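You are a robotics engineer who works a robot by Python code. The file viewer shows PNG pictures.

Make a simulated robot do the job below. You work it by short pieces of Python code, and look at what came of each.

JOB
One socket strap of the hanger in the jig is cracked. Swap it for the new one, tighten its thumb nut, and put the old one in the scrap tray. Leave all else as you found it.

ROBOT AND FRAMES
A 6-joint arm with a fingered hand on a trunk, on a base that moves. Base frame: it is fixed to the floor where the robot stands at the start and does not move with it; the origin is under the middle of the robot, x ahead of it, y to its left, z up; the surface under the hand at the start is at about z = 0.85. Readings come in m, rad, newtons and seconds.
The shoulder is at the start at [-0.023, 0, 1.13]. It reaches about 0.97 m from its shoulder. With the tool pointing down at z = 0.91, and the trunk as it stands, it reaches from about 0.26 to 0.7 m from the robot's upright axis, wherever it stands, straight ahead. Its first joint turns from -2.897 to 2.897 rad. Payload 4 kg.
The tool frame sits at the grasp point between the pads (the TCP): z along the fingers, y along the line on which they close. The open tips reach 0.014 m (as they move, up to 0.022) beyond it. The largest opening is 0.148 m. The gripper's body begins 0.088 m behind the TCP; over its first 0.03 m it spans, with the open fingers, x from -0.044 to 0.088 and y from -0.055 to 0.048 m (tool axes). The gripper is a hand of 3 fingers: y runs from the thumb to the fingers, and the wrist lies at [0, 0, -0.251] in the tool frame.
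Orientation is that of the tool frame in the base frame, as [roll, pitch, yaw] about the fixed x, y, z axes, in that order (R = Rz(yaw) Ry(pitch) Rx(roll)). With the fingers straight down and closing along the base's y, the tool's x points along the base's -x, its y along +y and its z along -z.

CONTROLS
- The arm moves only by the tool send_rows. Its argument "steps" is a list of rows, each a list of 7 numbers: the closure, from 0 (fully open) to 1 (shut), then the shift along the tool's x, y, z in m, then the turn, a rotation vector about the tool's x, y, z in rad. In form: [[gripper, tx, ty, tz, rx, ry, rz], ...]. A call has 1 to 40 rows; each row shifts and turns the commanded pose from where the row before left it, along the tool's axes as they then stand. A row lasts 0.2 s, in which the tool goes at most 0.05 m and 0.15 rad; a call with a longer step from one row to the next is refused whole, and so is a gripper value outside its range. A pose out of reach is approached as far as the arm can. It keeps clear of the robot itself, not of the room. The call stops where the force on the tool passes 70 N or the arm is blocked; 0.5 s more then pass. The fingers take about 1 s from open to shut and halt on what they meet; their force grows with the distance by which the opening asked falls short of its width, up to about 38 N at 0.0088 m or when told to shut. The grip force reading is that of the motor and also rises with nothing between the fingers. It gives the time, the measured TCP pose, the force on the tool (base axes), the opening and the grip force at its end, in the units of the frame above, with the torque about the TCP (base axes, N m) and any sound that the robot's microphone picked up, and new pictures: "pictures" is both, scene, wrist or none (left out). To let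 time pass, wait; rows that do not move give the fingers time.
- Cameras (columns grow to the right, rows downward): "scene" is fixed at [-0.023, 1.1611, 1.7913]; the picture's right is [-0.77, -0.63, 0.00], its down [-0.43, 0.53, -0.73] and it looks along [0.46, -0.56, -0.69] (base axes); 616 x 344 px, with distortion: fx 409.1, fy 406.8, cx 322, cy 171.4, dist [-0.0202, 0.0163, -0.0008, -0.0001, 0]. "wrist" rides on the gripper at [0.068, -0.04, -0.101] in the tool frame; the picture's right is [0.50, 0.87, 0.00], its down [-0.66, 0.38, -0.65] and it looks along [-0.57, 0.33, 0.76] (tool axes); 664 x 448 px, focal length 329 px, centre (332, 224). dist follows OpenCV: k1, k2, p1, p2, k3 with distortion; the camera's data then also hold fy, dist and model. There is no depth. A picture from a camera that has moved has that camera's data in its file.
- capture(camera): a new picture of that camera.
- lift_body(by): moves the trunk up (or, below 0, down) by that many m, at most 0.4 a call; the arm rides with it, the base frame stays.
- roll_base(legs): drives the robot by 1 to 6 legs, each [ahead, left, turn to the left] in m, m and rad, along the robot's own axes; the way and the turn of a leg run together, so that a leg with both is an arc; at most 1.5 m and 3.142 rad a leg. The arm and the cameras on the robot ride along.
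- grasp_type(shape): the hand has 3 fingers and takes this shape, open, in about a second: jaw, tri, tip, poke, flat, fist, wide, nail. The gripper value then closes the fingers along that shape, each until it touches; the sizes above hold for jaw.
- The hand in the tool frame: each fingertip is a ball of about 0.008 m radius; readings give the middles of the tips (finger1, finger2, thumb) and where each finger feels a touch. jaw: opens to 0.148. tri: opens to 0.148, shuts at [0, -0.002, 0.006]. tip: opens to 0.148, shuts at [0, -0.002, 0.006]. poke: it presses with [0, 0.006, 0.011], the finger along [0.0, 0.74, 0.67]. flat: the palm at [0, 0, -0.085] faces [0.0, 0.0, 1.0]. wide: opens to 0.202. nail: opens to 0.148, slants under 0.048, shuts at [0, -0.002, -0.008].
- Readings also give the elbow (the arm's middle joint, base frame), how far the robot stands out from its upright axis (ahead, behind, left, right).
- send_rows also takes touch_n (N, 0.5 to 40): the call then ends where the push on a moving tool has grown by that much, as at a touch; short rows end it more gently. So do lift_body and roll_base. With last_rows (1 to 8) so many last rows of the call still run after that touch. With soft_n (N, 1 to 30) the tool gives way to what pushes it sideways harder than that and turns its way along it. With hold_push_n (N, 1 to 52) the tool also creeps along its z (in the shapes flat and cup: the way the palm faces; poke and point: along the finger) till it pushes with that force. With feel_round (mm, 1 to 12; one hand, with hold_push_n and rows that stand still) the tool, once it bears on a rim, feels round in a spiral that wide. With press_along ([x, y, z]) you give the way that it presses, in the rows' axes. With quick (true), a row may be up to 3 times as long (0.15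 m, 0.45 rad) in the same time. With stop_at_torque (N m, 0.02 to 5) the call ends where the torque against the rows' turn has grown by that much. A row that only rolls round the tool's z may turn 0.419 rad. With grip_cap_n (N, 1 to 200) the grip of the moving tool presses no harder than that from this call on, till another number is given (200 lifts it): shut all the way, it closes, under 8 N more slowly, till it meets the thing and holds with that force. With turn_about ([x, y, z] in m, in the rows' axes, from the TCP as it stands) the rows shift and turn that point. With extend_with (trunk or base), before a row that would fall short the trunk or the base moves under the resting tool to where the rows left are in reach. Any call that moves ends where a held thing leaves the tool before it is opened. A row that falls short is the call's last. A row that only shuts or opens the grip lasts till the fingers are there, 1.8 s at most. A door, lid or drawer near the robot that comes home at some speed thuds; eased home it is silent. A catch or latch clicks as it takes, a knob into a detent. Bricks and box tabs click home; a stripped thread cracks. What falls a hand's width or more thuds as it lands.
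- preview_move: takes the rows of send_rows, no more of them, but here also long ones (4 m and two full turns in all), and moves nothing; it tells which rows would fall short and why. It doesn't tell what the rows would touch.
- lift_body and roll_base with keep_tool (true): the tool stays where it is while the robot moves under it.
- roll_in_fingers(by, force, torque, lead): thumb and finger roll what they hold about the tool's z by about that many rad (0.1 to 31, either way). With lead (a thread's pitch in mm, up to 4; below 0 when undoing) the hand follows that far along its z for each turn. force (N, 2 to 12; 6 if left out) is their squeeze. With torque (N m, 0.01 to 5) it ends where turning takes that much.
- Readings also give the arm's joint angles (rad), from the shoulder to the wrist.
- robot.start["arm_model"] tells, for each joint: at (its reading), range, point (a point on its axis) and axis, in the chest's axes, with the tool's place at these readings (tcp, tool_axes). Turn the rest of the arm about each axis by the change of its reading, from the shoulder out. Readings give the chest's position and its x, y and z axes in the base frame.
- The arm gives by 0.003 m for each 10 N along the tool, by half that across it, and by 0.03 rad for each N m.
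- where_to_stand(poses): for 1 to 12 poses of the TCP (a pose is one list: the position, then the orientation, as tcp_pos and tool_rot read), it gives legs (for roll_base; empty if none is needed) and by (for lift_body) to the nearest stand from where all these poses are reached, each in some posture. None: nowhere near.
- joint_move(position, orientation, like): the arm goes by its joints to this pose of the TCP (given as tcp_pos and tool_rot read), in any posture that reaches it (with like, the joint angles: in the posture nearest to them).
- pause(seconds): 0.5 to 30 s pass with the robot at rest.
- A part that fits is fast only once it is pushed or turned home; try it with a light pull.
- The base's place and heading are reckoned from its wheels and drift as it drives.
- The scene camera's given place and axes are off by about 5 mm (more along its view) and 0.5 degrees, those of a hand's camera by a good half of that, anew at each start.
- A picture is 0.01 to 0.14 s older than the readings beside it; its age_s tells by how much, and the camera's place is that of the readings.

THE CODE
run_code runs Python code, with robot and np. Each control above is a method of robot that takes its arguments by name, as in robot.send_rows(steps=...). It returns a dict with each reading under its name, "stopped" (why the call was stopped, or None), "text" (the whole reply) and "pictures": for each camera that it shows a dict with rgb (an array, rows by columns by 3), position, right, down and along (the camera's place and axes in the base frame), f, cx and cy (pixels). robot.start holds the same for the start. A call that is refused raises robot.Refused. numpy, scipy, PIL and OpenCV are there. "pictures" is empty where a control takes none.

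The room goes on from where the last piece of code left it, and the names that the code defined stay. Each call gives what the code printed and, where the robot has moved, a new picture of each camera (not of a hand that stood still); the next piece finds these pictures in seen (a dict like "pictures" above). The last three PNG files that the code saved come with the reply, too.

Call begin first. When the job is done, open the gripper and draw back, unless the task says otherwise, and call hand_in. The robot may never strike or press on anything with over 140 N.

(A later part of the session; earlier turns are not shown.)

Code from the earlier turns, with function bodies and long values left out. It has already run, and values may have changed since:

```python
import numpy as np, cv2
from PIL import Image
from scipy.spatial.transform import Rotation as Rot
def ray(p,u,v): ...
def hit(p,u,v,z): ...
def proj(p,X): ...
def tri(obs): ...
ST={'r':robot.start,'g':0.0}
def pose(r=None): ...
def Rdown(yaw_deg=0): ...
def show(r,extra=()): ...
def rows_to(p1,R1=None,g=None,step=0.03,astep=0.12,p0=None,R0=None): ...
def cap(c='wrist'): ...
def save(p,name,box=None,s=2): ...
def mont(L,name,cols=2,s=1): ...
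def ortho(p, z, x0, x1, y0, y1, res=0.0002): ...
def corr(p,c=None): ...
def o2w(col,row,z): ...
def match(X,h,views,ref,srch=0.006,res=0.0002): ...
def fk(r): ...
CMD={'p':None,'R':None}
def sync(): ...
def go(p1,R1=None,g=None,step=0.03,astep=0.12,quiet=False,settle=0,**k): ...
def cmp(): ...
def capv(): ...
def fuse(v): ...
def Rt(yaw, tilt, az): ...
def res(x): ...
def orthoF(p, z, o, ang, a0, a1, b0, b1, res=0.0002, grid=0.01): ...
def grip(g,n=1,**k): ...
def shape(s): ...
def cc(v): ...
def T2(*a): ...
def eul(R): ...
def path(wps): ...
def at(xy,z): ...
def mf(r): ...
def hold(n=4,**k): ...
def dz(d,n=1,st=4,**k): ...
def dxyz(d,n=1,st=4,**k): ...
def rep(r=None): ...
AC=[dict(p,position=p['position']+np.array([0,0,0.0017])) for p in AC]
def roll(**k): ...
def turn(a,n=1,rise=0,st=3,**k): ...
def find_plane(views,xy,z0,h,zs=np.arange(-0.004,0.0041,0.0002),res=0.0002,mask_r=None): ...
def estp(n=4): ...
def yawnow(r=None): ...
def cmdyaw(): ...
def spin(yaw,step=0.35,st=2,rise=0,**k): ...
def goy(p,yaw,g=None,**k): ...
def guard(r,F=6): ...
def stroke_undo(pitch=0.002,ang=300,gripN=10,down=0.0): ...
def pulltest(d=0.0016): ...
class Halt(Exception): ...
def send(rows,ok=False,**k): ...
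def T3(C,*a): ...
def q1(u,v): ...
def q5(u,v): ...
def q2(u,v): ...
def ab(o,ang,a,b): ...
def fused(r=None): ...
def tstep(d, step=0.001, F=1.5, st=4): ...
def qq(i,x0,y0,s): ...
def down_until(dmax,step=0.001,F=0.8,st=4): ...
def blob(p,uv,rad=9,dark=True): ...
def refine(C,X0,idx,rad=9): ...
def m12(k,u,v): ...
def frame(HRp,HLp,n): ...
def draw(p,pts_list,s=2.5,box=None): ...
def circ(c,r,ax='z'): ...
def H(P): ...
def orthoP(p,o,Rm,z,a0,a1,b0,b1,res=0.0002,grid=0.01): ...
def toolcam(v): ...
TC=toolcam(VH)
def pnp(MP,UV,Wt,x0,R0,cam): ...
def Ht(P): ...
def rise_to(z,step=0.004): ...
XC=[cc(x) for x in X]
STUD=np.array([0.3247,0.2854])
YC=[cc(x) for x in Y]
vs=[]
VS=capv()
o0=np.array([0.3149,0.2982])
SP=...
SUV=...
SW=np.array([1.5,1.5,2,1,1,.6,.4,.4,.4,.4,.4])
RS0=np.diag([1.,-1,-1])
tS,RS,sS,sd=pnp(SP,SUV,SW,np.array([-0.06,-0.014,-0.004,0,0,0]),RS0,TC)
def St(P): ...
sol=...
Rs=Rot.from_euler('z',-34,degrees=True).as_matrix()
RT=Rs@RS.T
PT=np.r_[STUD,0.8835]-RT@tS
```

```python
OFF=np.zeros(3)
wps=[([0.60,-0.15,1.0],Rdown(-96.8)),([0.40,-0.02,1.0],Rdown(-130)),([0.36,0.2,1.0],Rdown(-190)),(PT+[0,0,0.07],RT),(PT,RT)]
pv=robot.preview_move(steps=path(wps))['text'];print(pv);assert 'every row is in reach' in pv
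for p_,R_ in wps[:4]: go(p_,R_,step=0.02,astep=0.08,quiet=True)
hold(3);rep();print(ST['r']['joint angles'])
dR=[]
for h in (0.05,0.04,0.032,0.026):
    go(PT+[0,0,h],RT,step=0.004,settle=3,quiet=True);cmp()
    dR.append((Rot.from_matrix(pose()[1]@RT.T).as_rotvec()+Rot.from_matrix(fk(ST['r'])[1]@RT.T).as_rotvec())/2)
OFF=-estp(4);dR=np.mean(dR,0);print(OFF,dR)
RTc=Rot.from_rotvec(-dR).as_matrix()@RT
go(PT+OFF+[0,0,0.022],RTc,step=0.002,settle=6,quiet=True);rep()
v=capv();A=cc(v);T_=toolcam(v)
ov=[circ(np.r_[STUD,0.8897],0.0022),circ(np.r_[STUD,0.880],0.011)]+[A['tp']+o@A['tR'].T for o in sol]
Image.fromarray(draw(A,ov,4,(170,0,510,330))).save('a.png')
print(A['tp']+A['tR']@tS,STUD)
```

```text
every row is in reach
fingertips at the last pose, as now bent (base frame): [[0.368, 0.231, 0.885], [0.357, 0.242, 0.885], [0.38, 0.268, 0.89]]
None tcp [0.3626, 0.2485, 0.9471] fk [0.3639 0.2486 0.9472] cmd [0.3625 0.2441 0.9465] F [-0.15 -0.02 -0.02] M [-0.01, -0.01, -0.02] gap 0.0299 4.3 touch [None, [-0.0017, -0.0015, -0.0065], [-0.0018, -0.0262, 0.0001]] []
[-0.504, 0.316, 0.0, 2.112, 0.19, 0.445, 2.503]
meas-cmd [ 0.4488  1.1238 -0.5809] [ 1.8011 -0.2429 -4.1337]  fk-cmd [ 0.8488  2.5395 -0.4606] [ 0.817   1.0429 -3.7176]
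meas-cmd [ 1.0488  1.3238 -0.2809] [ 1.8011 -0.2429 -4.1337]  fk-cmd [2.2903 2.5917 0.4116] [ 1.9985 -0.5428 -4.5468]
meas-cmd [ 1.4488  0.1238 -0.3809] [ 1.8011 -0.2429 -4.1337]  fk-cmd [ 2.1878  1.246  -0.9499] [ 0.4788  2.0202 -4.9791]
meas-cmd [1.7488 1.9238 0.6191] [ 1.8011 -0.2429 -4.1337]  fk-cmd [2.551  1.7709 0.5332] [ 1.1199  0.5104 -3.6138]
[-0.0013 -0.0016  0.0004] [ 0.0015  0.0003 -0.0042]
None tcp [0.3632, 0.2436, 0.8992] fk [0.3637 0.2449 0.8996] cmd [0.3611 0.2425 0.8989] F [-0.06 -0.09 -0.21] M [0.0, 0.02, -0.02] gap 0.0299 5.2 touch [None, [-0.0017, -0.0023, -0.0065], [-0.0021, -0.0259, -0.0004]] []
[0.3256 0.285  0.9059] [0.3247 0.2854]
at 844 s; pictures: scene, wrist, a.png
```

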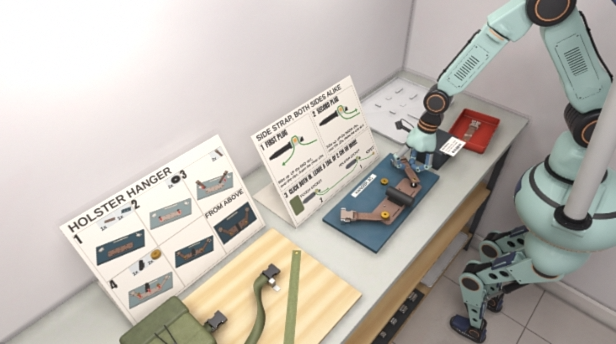

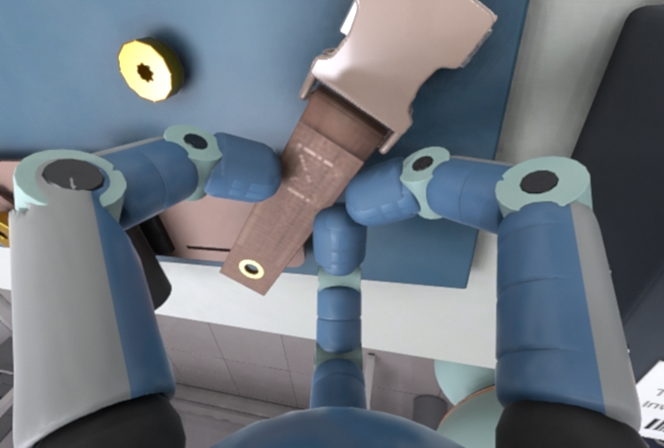

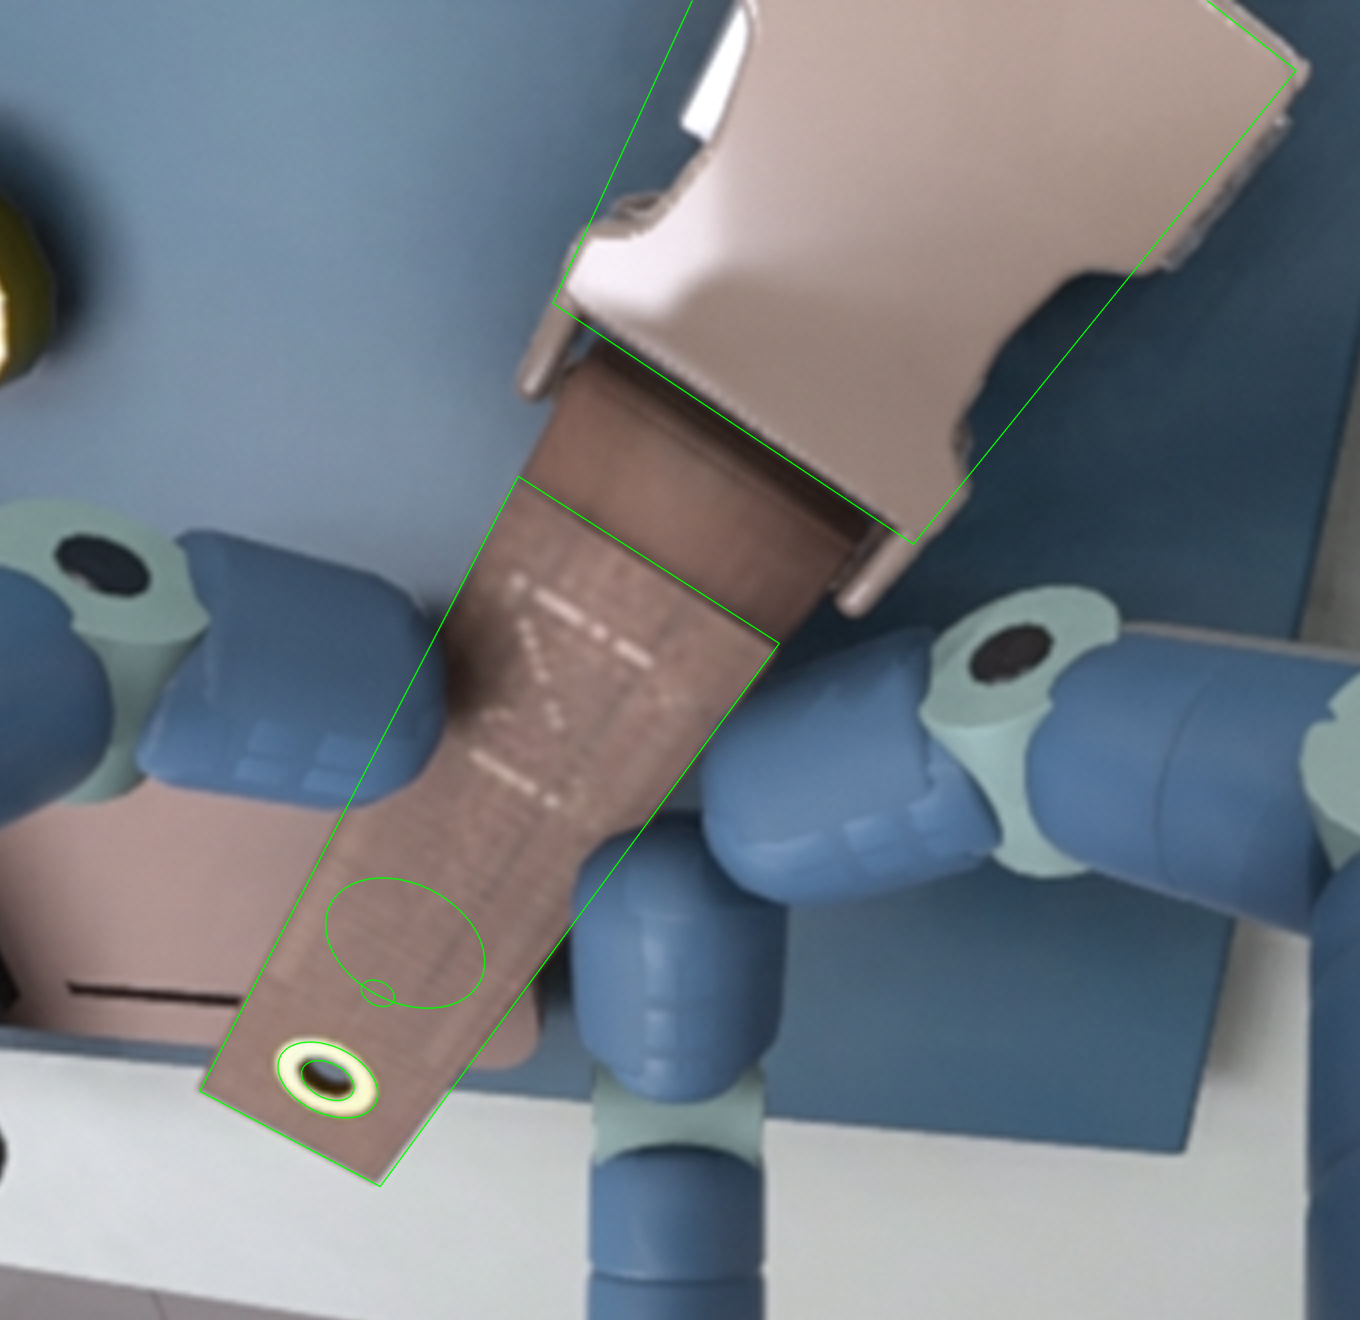

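```python
import inspect
v=capv();c=cc(v)
s=cap('scene')
Image.fromarray(cv2.resize(v['rgb'],None,fx=2,fy=2,interpolation=cv2.INTER_CUBIC)).save('w.png')
uv=proj(s,np.array([0.35,0.30,0.88]));print(uv)
u0,v0=int(uv[0]),int(uv[1])
Image.fromarray(cv2.resize(s['rgb'][v0-50:v0+50,u0-70:u0+70],None,fx=7,fy=7,interpolation=cv2.INTER_CUBIC)).save('s.png')
print(STUD,PT,tS,RS)
print(type(sol), np.array(sol,dtype=object).shape if not isinstance(sol,dict) else sol.keys())
```

```text
[403.5602 184.3535]
[0.3247 0.2854] [0.3625 0.2441 0.8765] [-0.0547 -0.0137 -0.0013] [[ 0.9986 -0.0005 -0.0532]
 [-0.0116 -0.9782 -0.2072]
 [-0.0519  0.2075 -0.9769]]
<class 'list'> (4,)
at 844 s; pictures: w.png, s.png
```

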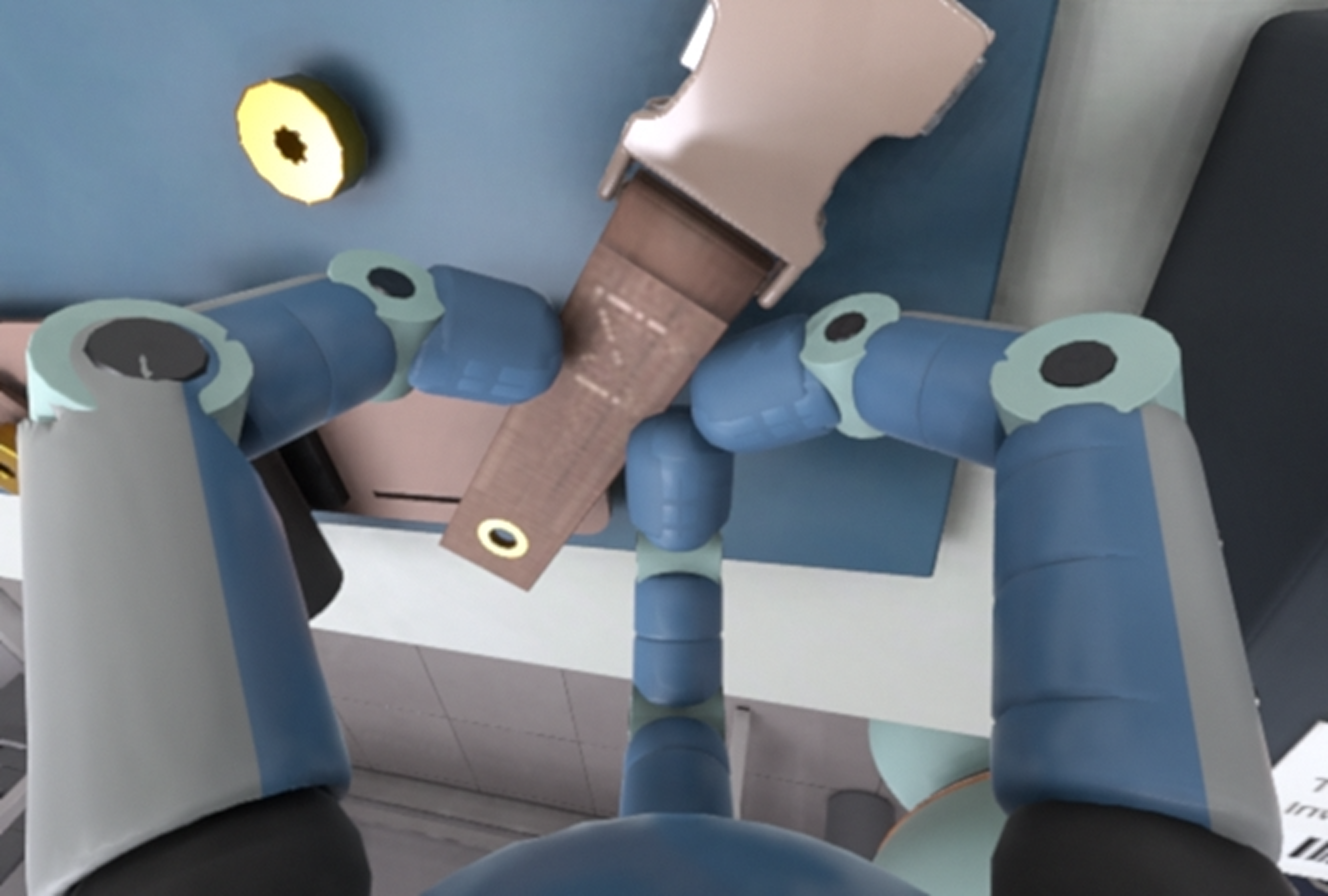

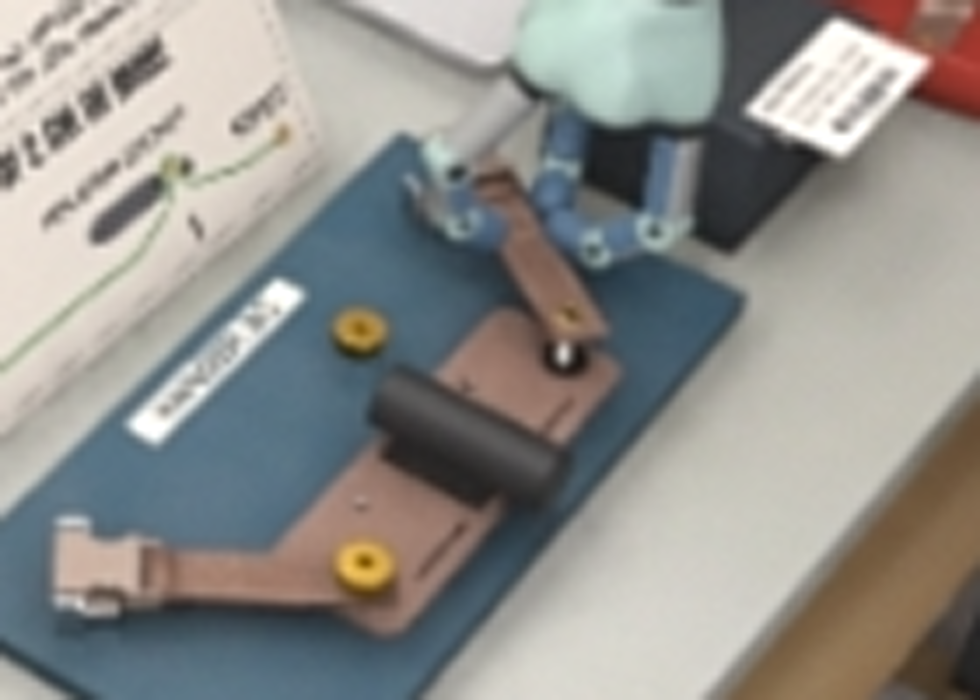

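```python
dxyz([-0.0006,0.0002,-0.010],5,st=6);rep()
def look(name='w.png'):
    v=capv();c=cc(v)
    Ps=c['tp']+c['tR']@tS; Rs=c['tR']@RS
    print('eyelet',Ps,'heading',np.degrees(np.arctan2(Rs[1,0],Rs[0,0])),'z axis',Rs[:,2])
    pl=[c['tp']+np.array(P)@c['tR'].T for P in sol]
    st=[circ(np.array([*STUD,z]),0.003) for z in (0.8897,)]
    a=draw(c,pl+st,s=2)
    b=cv2.resize(c['rgb'][235:305,215:305],None,fx=8,fy=8,interpolation=cv2.INTER_CUBIC)
    Image.fromarray(a).save(name);Image.fromarray(b).save('w2.png')
    s=cap('scene')
    Image.fromarray(cv2.resize(s['rgb'][v0-35:v0+20,u0-20:u0+40],None,fx=12,fy=12,interpolation=cv2.INTER_CUBIC)).save('s.png')
    return c
c=look()
```

```text
None tcp [0.3625, 0.2449, 0.8879] fk [0.3627 0.2454 0.8884] cmd [0.3605 0.2427 0.8889] F [-0.01 -0.2  -0.03] M [-0.01, -0.01, -0.02] gap 0.0299 4.8 touch [None, [-0.0021, -0.0013, -0.0066], [-0.0019, -0.0258, -0.0001]] []
eyelet [0.3247 0.2864 0.8948] heading -34.25204838240912 z axis [-0.0002 -0.0013  1.    ]
at 847 s; pictures: scene, wrist, w.png, w2.png, s.png
```

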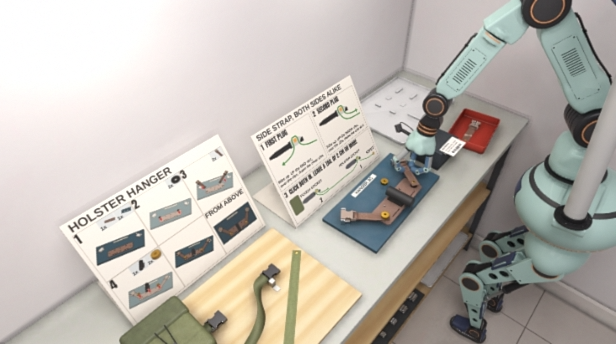

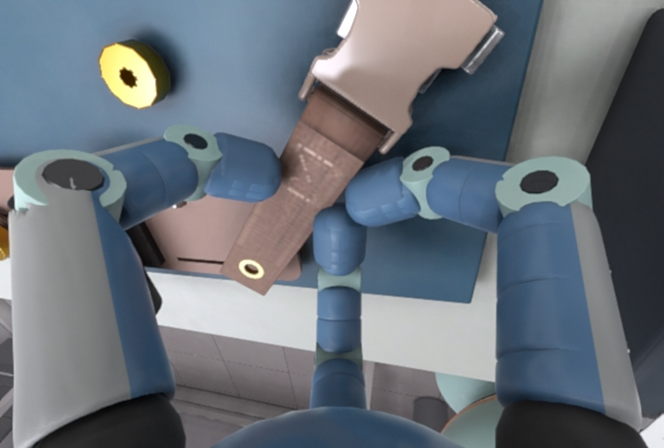

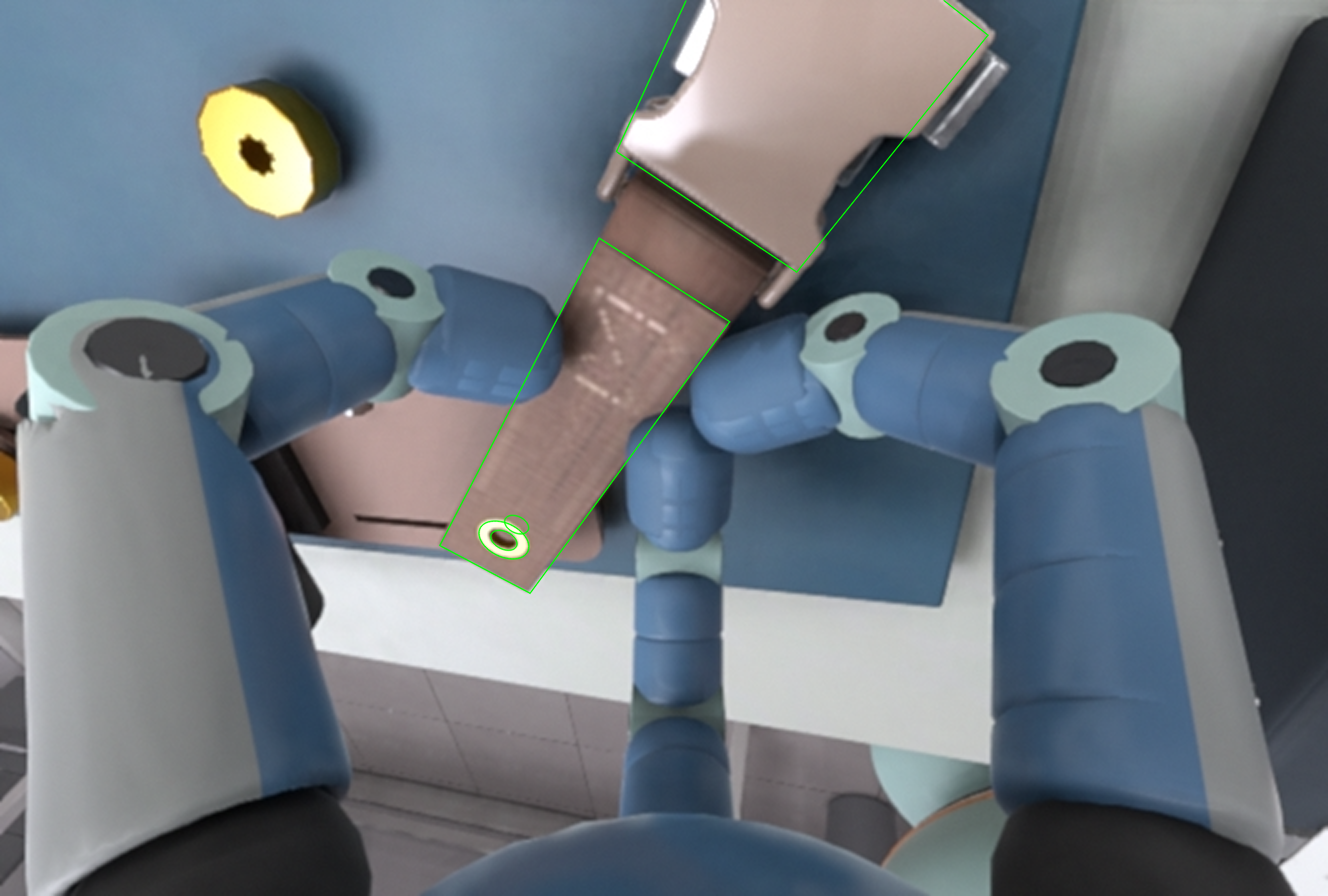

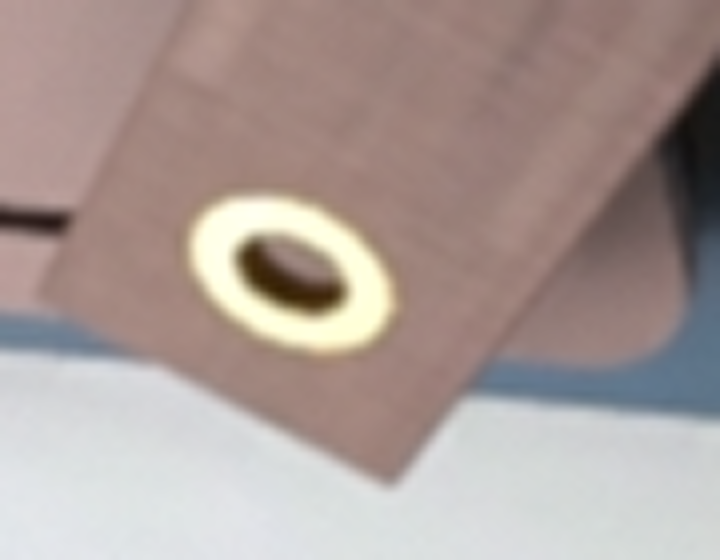

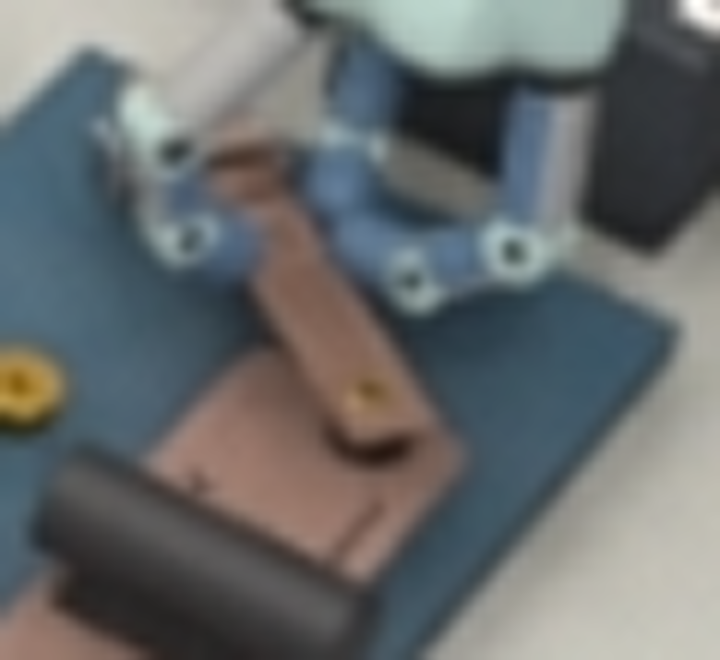

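```python
ims=[]
def eye(c): return cv2.resize(c['rgb'][252:286,230:274],None,fx=10,fy=10,interpolation=cv2.INTER_CUBIC)
dxyz([0,-0.0003,0],1,st=2)
for i in range(4):
    r=dxyz([0,0,-0.001],1,st=5);v=capv();c=cc(v)
    print(i,CMD['p'],mf(r),r['moment'],r['finger_gap'],'eyelet',c['tp']+c['tR']@tS)
    ims.append(eye(c))
    if np.linalg.norm(mf(r))>1.2:break
mont(ims,'m.png',2,1)
```

```text
0 [0.3605 0.2424 0.8879] [-0.06  0.24 -0.05] [0.04, -0.01, -0.01] 0.0299 eyelet [0.3247 0.2864 0.8948]
1 [0.3605 0.2424 0.8869] [ 0.19 -0.12 -0.06] [-0.02, -0.01, 0.0] 0.0299 eyelet [0.325  0.2866 0.8939]
2 [0.3605 0.2424 0.8859] [-0.13  0.03 -0.55] [0.02, -0.02, -0.02] 0.0299 eyelet [0.3244 0.2861 0.8921]
3 [0.3605 0.2424 0.8849] [ 0.02 -0.03 -0.12] [-0.05, 0.01, 0.01] 0.0299 eyelet [0.3248 0.2864 0.8912]
at 853 s; pictures: scene, wrist, m.png
```

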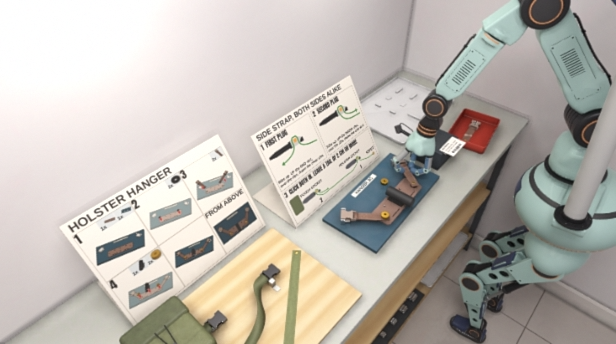

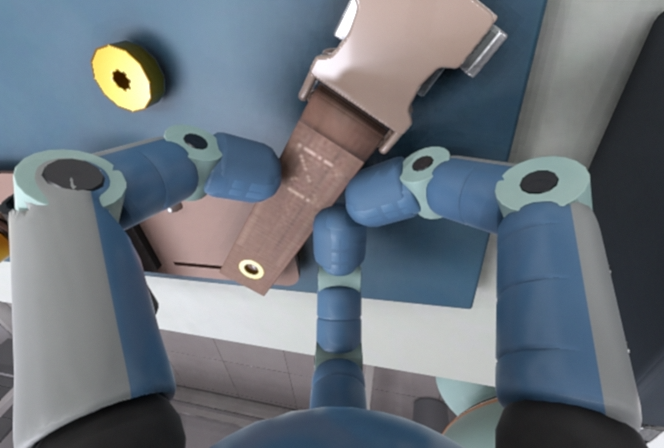

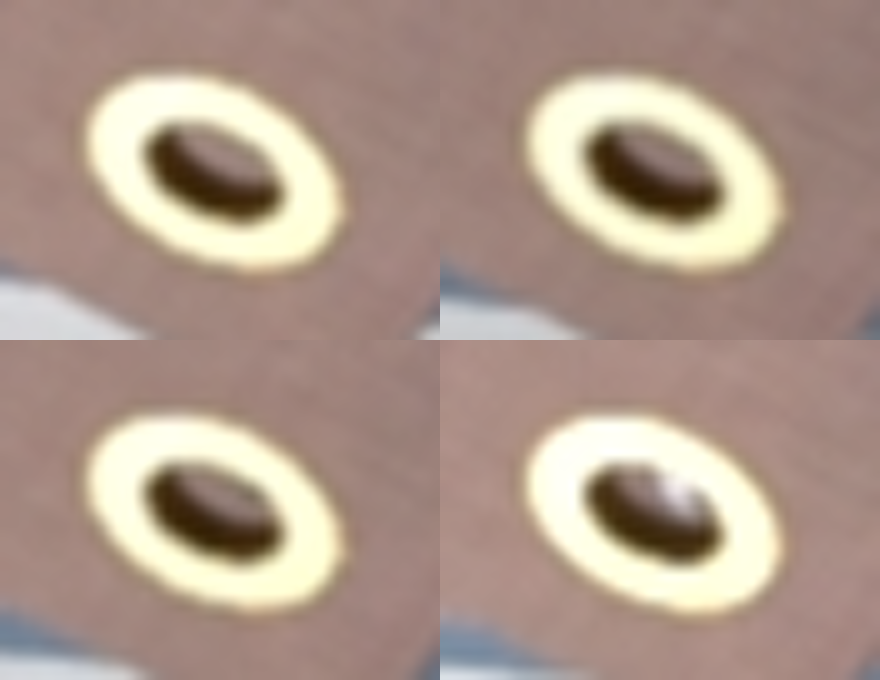

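```python
ims=[]
dxyz([0,-0.0005,0],1,st=3)
for i in range(4):
    r=dxyz([0,0,-0.001],1,st=5);v=capv();c=cc(v)
    print(i,CMD['p'],mf(r),r['moment'],r['finger_gap'],'eyelet',c['tp']+c['tR']@tS)
    ims.append(eye(c))
    if np.linalg.norm(mf(r))>1.0:break
mont(ims,'m.png',2,1)
```

```text
0 [0.3605 0.2419 0.8839] [-0.07  0.11 -0.29] [0.02, 0.0, 0.0] 0.0299 eyelet [0.3251 0.2863 0.8903]
1 [0.3605 0.2419 0.8829] [-0.12  0.   -0.11] [0.03, 0.03, 0.0] 0.0299 eyelet [0.326  0.2869 0.8884]
2 [0.3605 0.2419 0.8819] [-0.23  0.25  1.13] [-0.04, -0.02, 0.02] 0.0299 eyelet [0.3264 0.2857 0.8874]
at 857 s; pictures: scene, wrist, m.png
```

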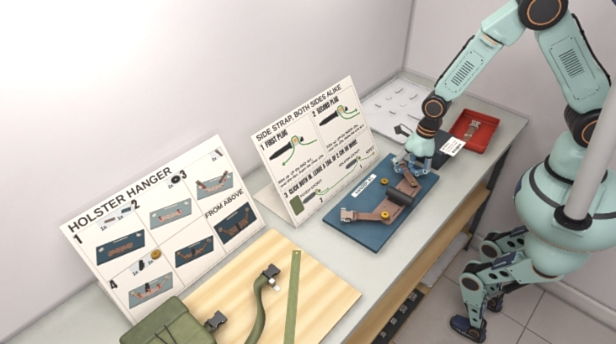

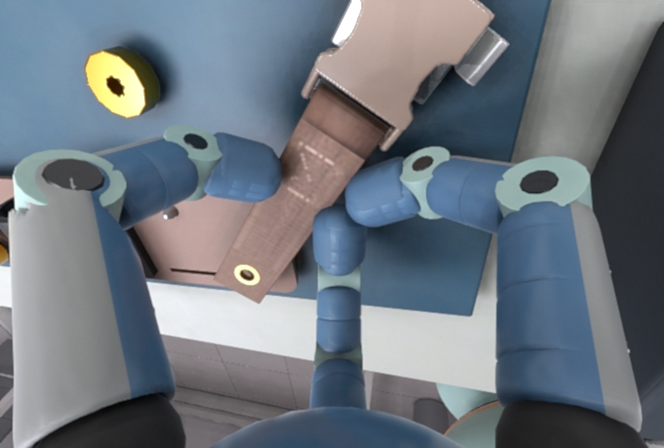

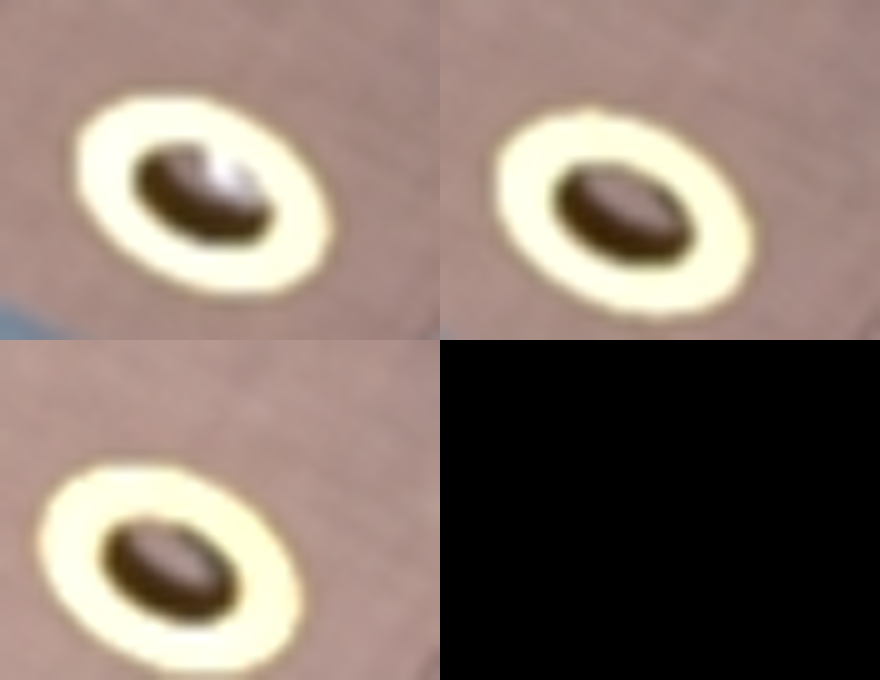

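```python
c=look()
print([ (np.array(P)-tS)@RS for P in sol[:2]], [np.abs((np.array(P)-tS)@RS).max(0) for P in sol[2:]])
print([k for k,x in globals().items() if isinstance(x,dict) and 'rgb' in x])
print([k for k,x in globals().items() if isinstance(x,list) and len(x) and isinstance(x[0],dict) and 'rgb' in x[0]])
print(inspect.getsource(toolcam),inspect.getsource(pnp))
```

```text
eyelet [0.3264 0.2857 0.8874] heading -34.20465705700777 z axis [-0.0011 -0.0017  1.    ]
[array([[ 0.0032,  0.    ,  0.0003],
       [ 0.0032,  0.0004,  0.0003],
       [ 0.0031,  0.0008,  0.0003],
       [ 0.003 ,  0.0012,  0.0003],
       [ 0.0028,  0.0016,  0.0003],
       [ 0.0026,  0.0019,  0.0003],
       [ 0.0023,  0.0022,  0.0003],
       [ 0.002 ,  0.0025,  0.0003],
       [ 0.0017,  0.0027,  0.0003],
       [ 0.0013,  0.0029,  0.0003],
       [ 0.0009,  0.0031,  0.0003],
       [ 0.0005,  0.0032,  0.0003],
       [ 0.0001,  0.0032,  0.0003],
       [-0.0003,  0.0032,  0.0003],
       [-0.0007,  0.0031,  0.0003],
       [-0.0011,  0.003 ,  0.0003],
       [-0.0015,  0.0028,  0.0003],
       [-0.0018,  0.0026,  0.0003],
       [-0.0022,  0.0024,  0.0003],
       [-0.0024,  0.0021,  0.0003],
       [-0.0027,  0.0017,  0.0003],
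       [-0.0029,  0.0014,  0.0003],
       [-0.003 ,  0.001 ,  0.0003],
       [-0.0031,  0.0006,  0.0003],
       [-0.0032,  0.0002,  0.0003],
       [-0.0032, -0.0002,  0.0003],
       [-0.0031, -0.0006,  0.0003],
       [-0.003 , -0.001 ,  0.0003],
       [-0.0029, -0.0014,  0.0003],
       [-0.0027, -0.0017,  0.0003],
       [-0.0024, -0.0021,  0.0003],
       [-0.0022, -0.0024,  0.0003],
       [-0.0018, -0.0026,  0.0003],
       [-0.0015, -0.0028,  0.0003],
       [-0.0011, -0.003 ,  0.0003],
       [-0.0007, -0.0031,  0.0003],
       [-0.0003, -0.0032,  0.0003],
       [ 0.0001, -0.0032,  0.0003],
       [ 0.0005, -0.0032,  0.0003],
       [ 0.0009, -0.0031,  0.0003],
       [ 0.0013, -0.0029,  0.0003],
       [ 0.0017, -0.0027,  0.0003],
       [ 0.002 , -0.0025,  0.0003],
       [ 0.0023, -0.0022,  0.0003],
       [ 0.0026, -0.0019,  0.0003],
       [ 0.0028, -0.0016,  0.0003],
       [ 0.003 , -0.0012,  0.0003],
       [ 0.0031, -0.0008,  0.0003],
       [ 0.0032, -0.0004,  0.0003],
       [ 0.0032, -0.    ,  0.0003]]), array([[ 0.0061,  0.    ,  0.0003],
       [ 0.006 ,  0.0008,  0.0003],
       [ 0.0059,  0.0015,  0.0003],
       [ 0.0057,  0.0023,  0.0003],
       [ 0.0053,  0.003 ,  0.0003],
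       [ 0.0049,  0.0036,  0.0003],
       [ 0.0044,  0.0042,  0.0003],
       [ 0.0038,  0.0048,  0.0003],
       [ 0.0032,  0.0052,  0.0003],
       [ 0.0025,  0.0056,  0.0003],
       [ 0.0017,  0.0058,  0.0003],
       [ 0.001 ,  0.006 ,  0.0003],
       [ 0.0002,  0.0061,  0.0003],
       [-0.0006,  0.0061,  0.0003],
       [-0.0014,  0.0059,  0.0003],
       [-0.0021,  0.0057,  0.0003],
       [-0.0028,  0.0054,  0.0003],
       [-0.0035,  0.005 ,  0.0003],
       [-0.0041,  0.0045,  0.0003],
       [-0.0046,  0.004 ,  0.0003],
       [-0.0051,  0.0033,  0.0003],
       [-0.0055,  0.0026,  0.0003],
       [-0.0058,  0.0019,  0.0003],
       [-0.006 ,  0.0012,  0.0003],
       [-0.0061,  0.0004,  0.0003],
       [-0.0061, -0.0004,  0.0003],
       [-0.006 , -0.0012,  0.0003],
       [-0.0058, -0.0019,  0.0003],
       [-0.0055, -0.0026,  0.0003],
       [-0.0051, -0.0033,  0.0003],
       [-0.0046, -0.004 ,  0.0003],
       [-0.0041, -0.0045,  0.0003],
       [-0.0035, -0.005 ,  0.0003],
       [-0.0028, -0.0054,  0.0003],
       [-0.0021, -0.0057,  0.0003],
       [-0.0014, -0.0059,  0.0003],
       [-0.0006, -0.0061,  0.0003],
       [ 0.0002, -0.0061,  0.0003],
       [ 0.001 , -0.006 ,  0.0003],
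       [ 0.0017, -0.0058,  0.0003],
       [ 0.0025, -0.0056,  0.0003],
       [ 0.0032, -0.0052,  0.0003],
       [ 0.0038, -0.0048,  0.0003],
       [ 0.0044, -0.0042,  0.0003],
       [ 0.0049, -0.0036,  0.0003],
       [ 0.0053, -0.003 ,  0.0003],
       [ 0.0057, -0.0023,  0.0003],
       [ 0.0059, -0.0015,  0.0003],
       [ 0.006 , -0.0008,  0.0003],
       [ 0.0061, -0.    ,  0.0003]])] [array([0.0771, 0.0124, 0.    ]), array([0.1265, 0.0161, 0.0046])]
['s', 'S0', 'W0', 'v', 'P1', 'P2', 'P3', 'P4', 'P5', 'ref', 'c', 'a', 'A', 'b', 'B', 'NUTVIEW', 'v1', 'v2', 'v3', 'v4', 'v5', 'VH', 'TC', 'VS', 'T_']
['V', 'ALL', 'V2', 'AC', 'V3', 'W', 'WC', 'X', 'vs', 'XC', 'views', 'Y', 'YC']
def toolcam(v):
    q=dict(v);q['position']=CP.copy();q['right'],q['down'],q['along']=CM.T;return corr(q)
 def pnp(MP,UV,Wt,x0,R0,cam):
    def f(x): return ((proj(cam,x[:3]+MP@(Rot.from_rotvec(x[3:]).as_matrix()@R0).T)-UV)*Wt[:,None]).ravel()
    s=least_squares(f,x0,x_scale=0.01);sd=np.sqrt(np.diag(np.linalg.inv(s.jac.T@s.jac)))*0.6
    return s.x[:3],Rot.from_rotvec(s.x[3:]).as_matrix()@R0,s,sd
at 857 s; pictures: w.png, w2.png, s.png
```

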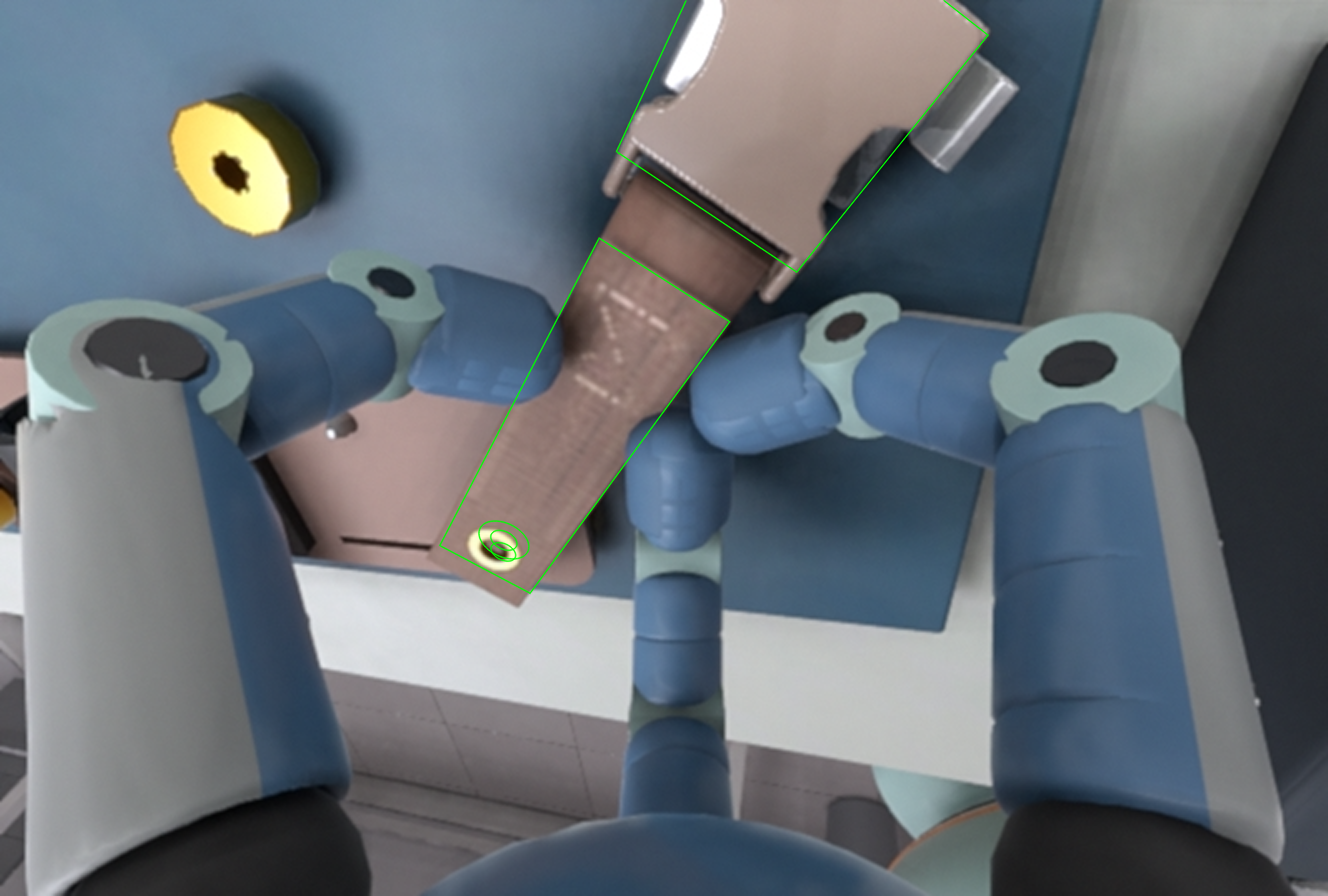

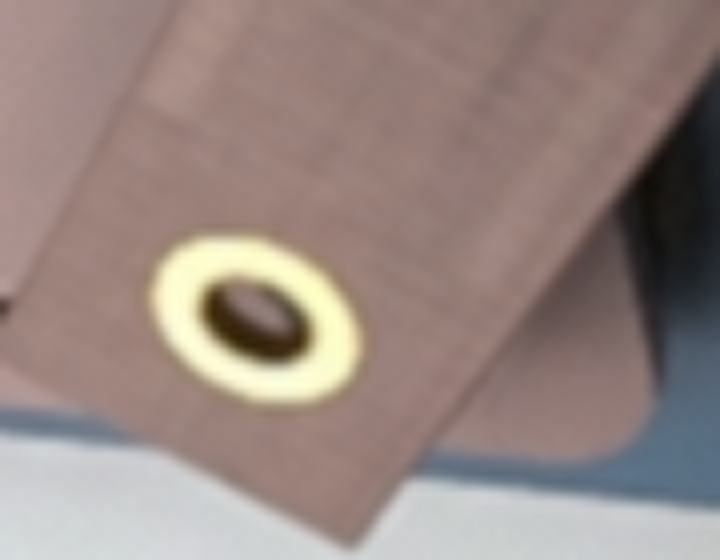

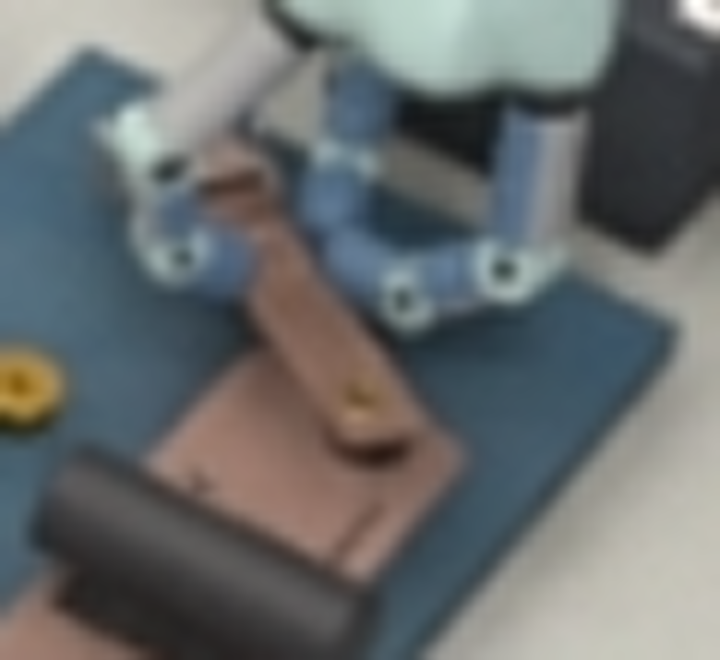

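```python
CUR=c
for k in ['VH','VS','v1','v2','v3','v4','v5','ref','a','b','A','B','NUTVIEW']:
    x=globals()[k];print(k,x.get('r',{}).get('time'),x['position'])
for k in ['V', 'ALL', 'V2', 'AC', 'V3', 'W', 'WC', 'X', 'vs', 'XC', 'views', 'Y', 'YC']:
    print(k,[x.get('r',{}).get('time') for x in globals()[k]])
```

```text
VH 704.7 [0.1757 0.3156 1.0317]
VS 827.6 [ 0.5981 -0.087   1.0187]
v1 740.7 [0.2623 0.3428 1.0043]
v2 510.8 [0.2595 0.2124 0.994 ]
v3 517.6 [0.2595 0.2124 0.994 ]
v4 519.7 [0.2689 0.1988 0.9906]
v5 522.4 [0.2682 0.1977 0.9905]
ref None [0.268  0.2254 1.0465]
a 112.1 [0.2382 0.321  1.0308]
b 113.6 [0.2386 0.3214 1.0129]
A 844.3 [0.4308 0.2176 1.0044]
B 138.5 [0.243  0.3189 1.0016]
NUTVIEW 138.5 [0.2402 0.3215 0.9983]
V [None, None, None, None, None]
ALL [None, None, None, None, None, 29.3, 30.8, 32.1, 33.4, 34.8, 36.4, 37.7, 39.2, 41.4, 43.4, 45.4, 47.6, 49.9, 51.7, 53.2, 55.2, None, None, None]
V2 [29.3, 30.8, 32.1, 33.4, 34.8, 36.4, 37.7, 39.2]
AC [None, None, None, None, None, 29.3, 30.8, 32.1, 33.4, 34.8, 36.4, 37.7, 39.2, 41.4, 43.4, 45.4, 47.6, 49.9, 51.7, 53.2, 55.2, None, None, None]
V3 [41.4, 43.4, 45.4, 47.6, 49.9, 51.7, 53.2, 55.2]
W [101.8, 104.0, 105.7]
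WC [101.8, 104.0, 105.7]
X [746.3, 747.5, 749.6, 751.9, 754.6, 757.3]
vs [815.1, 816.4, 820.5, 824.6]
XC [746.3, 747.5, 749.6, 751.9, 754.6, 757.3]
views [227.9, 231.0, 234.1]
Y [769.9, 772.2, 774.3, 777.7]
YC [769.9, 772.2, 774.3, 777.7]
at 857 s; pictures: none, as the robot has not moved
```

```python
L=[orthoF(x,0.8772,STUD,0,-0.025,0.045,-0.025,0.065,res=0.00015) for x in YC+[CUR,A]]
mont(L,'m.png',3,1)
print([x['position'] for x in YC])
```

```text
[array([ 0.5938, -0.1035,  1.0343]), array([ 0.5586, -0.172 ,  1.0221]), array([ 0.5889, -0.2486,  1.0208]), array([ 0.6459, -0.073 ,  1.0216])]
at 857 s; pictures: m.png
```

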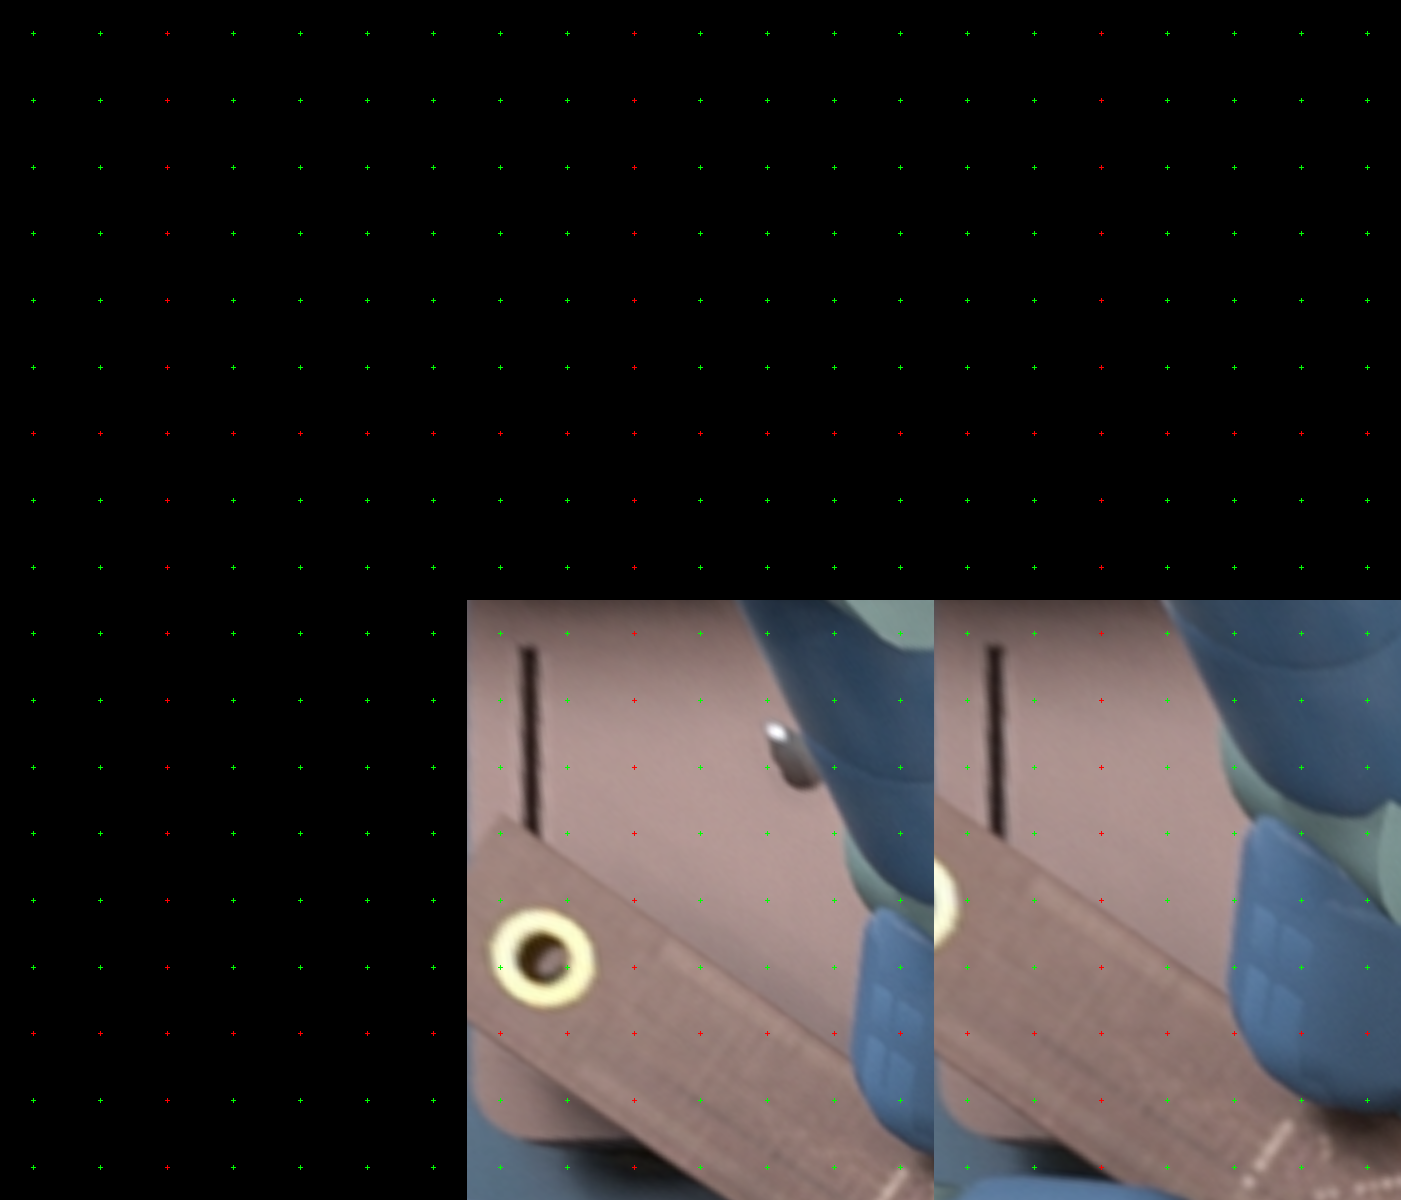

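```python
L=[orthoF(x,0.8772,STUD,0,-0.030,0.040,-0.025,0.065,res=0.00015) for x in XC]
mont(L,'m.png',3,1)
L=[orthoF(x,0.8897,STUD,0,-0.015,0.015,-0.015,0.015,res=0.0001,grid=0.005) for x in XC]
mont(L,'m2.png',3,1.4)
print([x['position'] for x in XC],CUR['position'])
```

```text
[array([0.253 , 0.3421, 1.0911]), array([0.2856, 0.4102, 1.0604]), array([0.3144, 0.2024, 1.052 ]), array([0.2742, 0.268 , 1.0402]), array([0.3258, 0.3553, 1.0424]), array([0.4134, 0.3079, 1.0415])] [0.4316 0.2185 0.986 ]
at 857 s; pictures: m.png, m2.png
```

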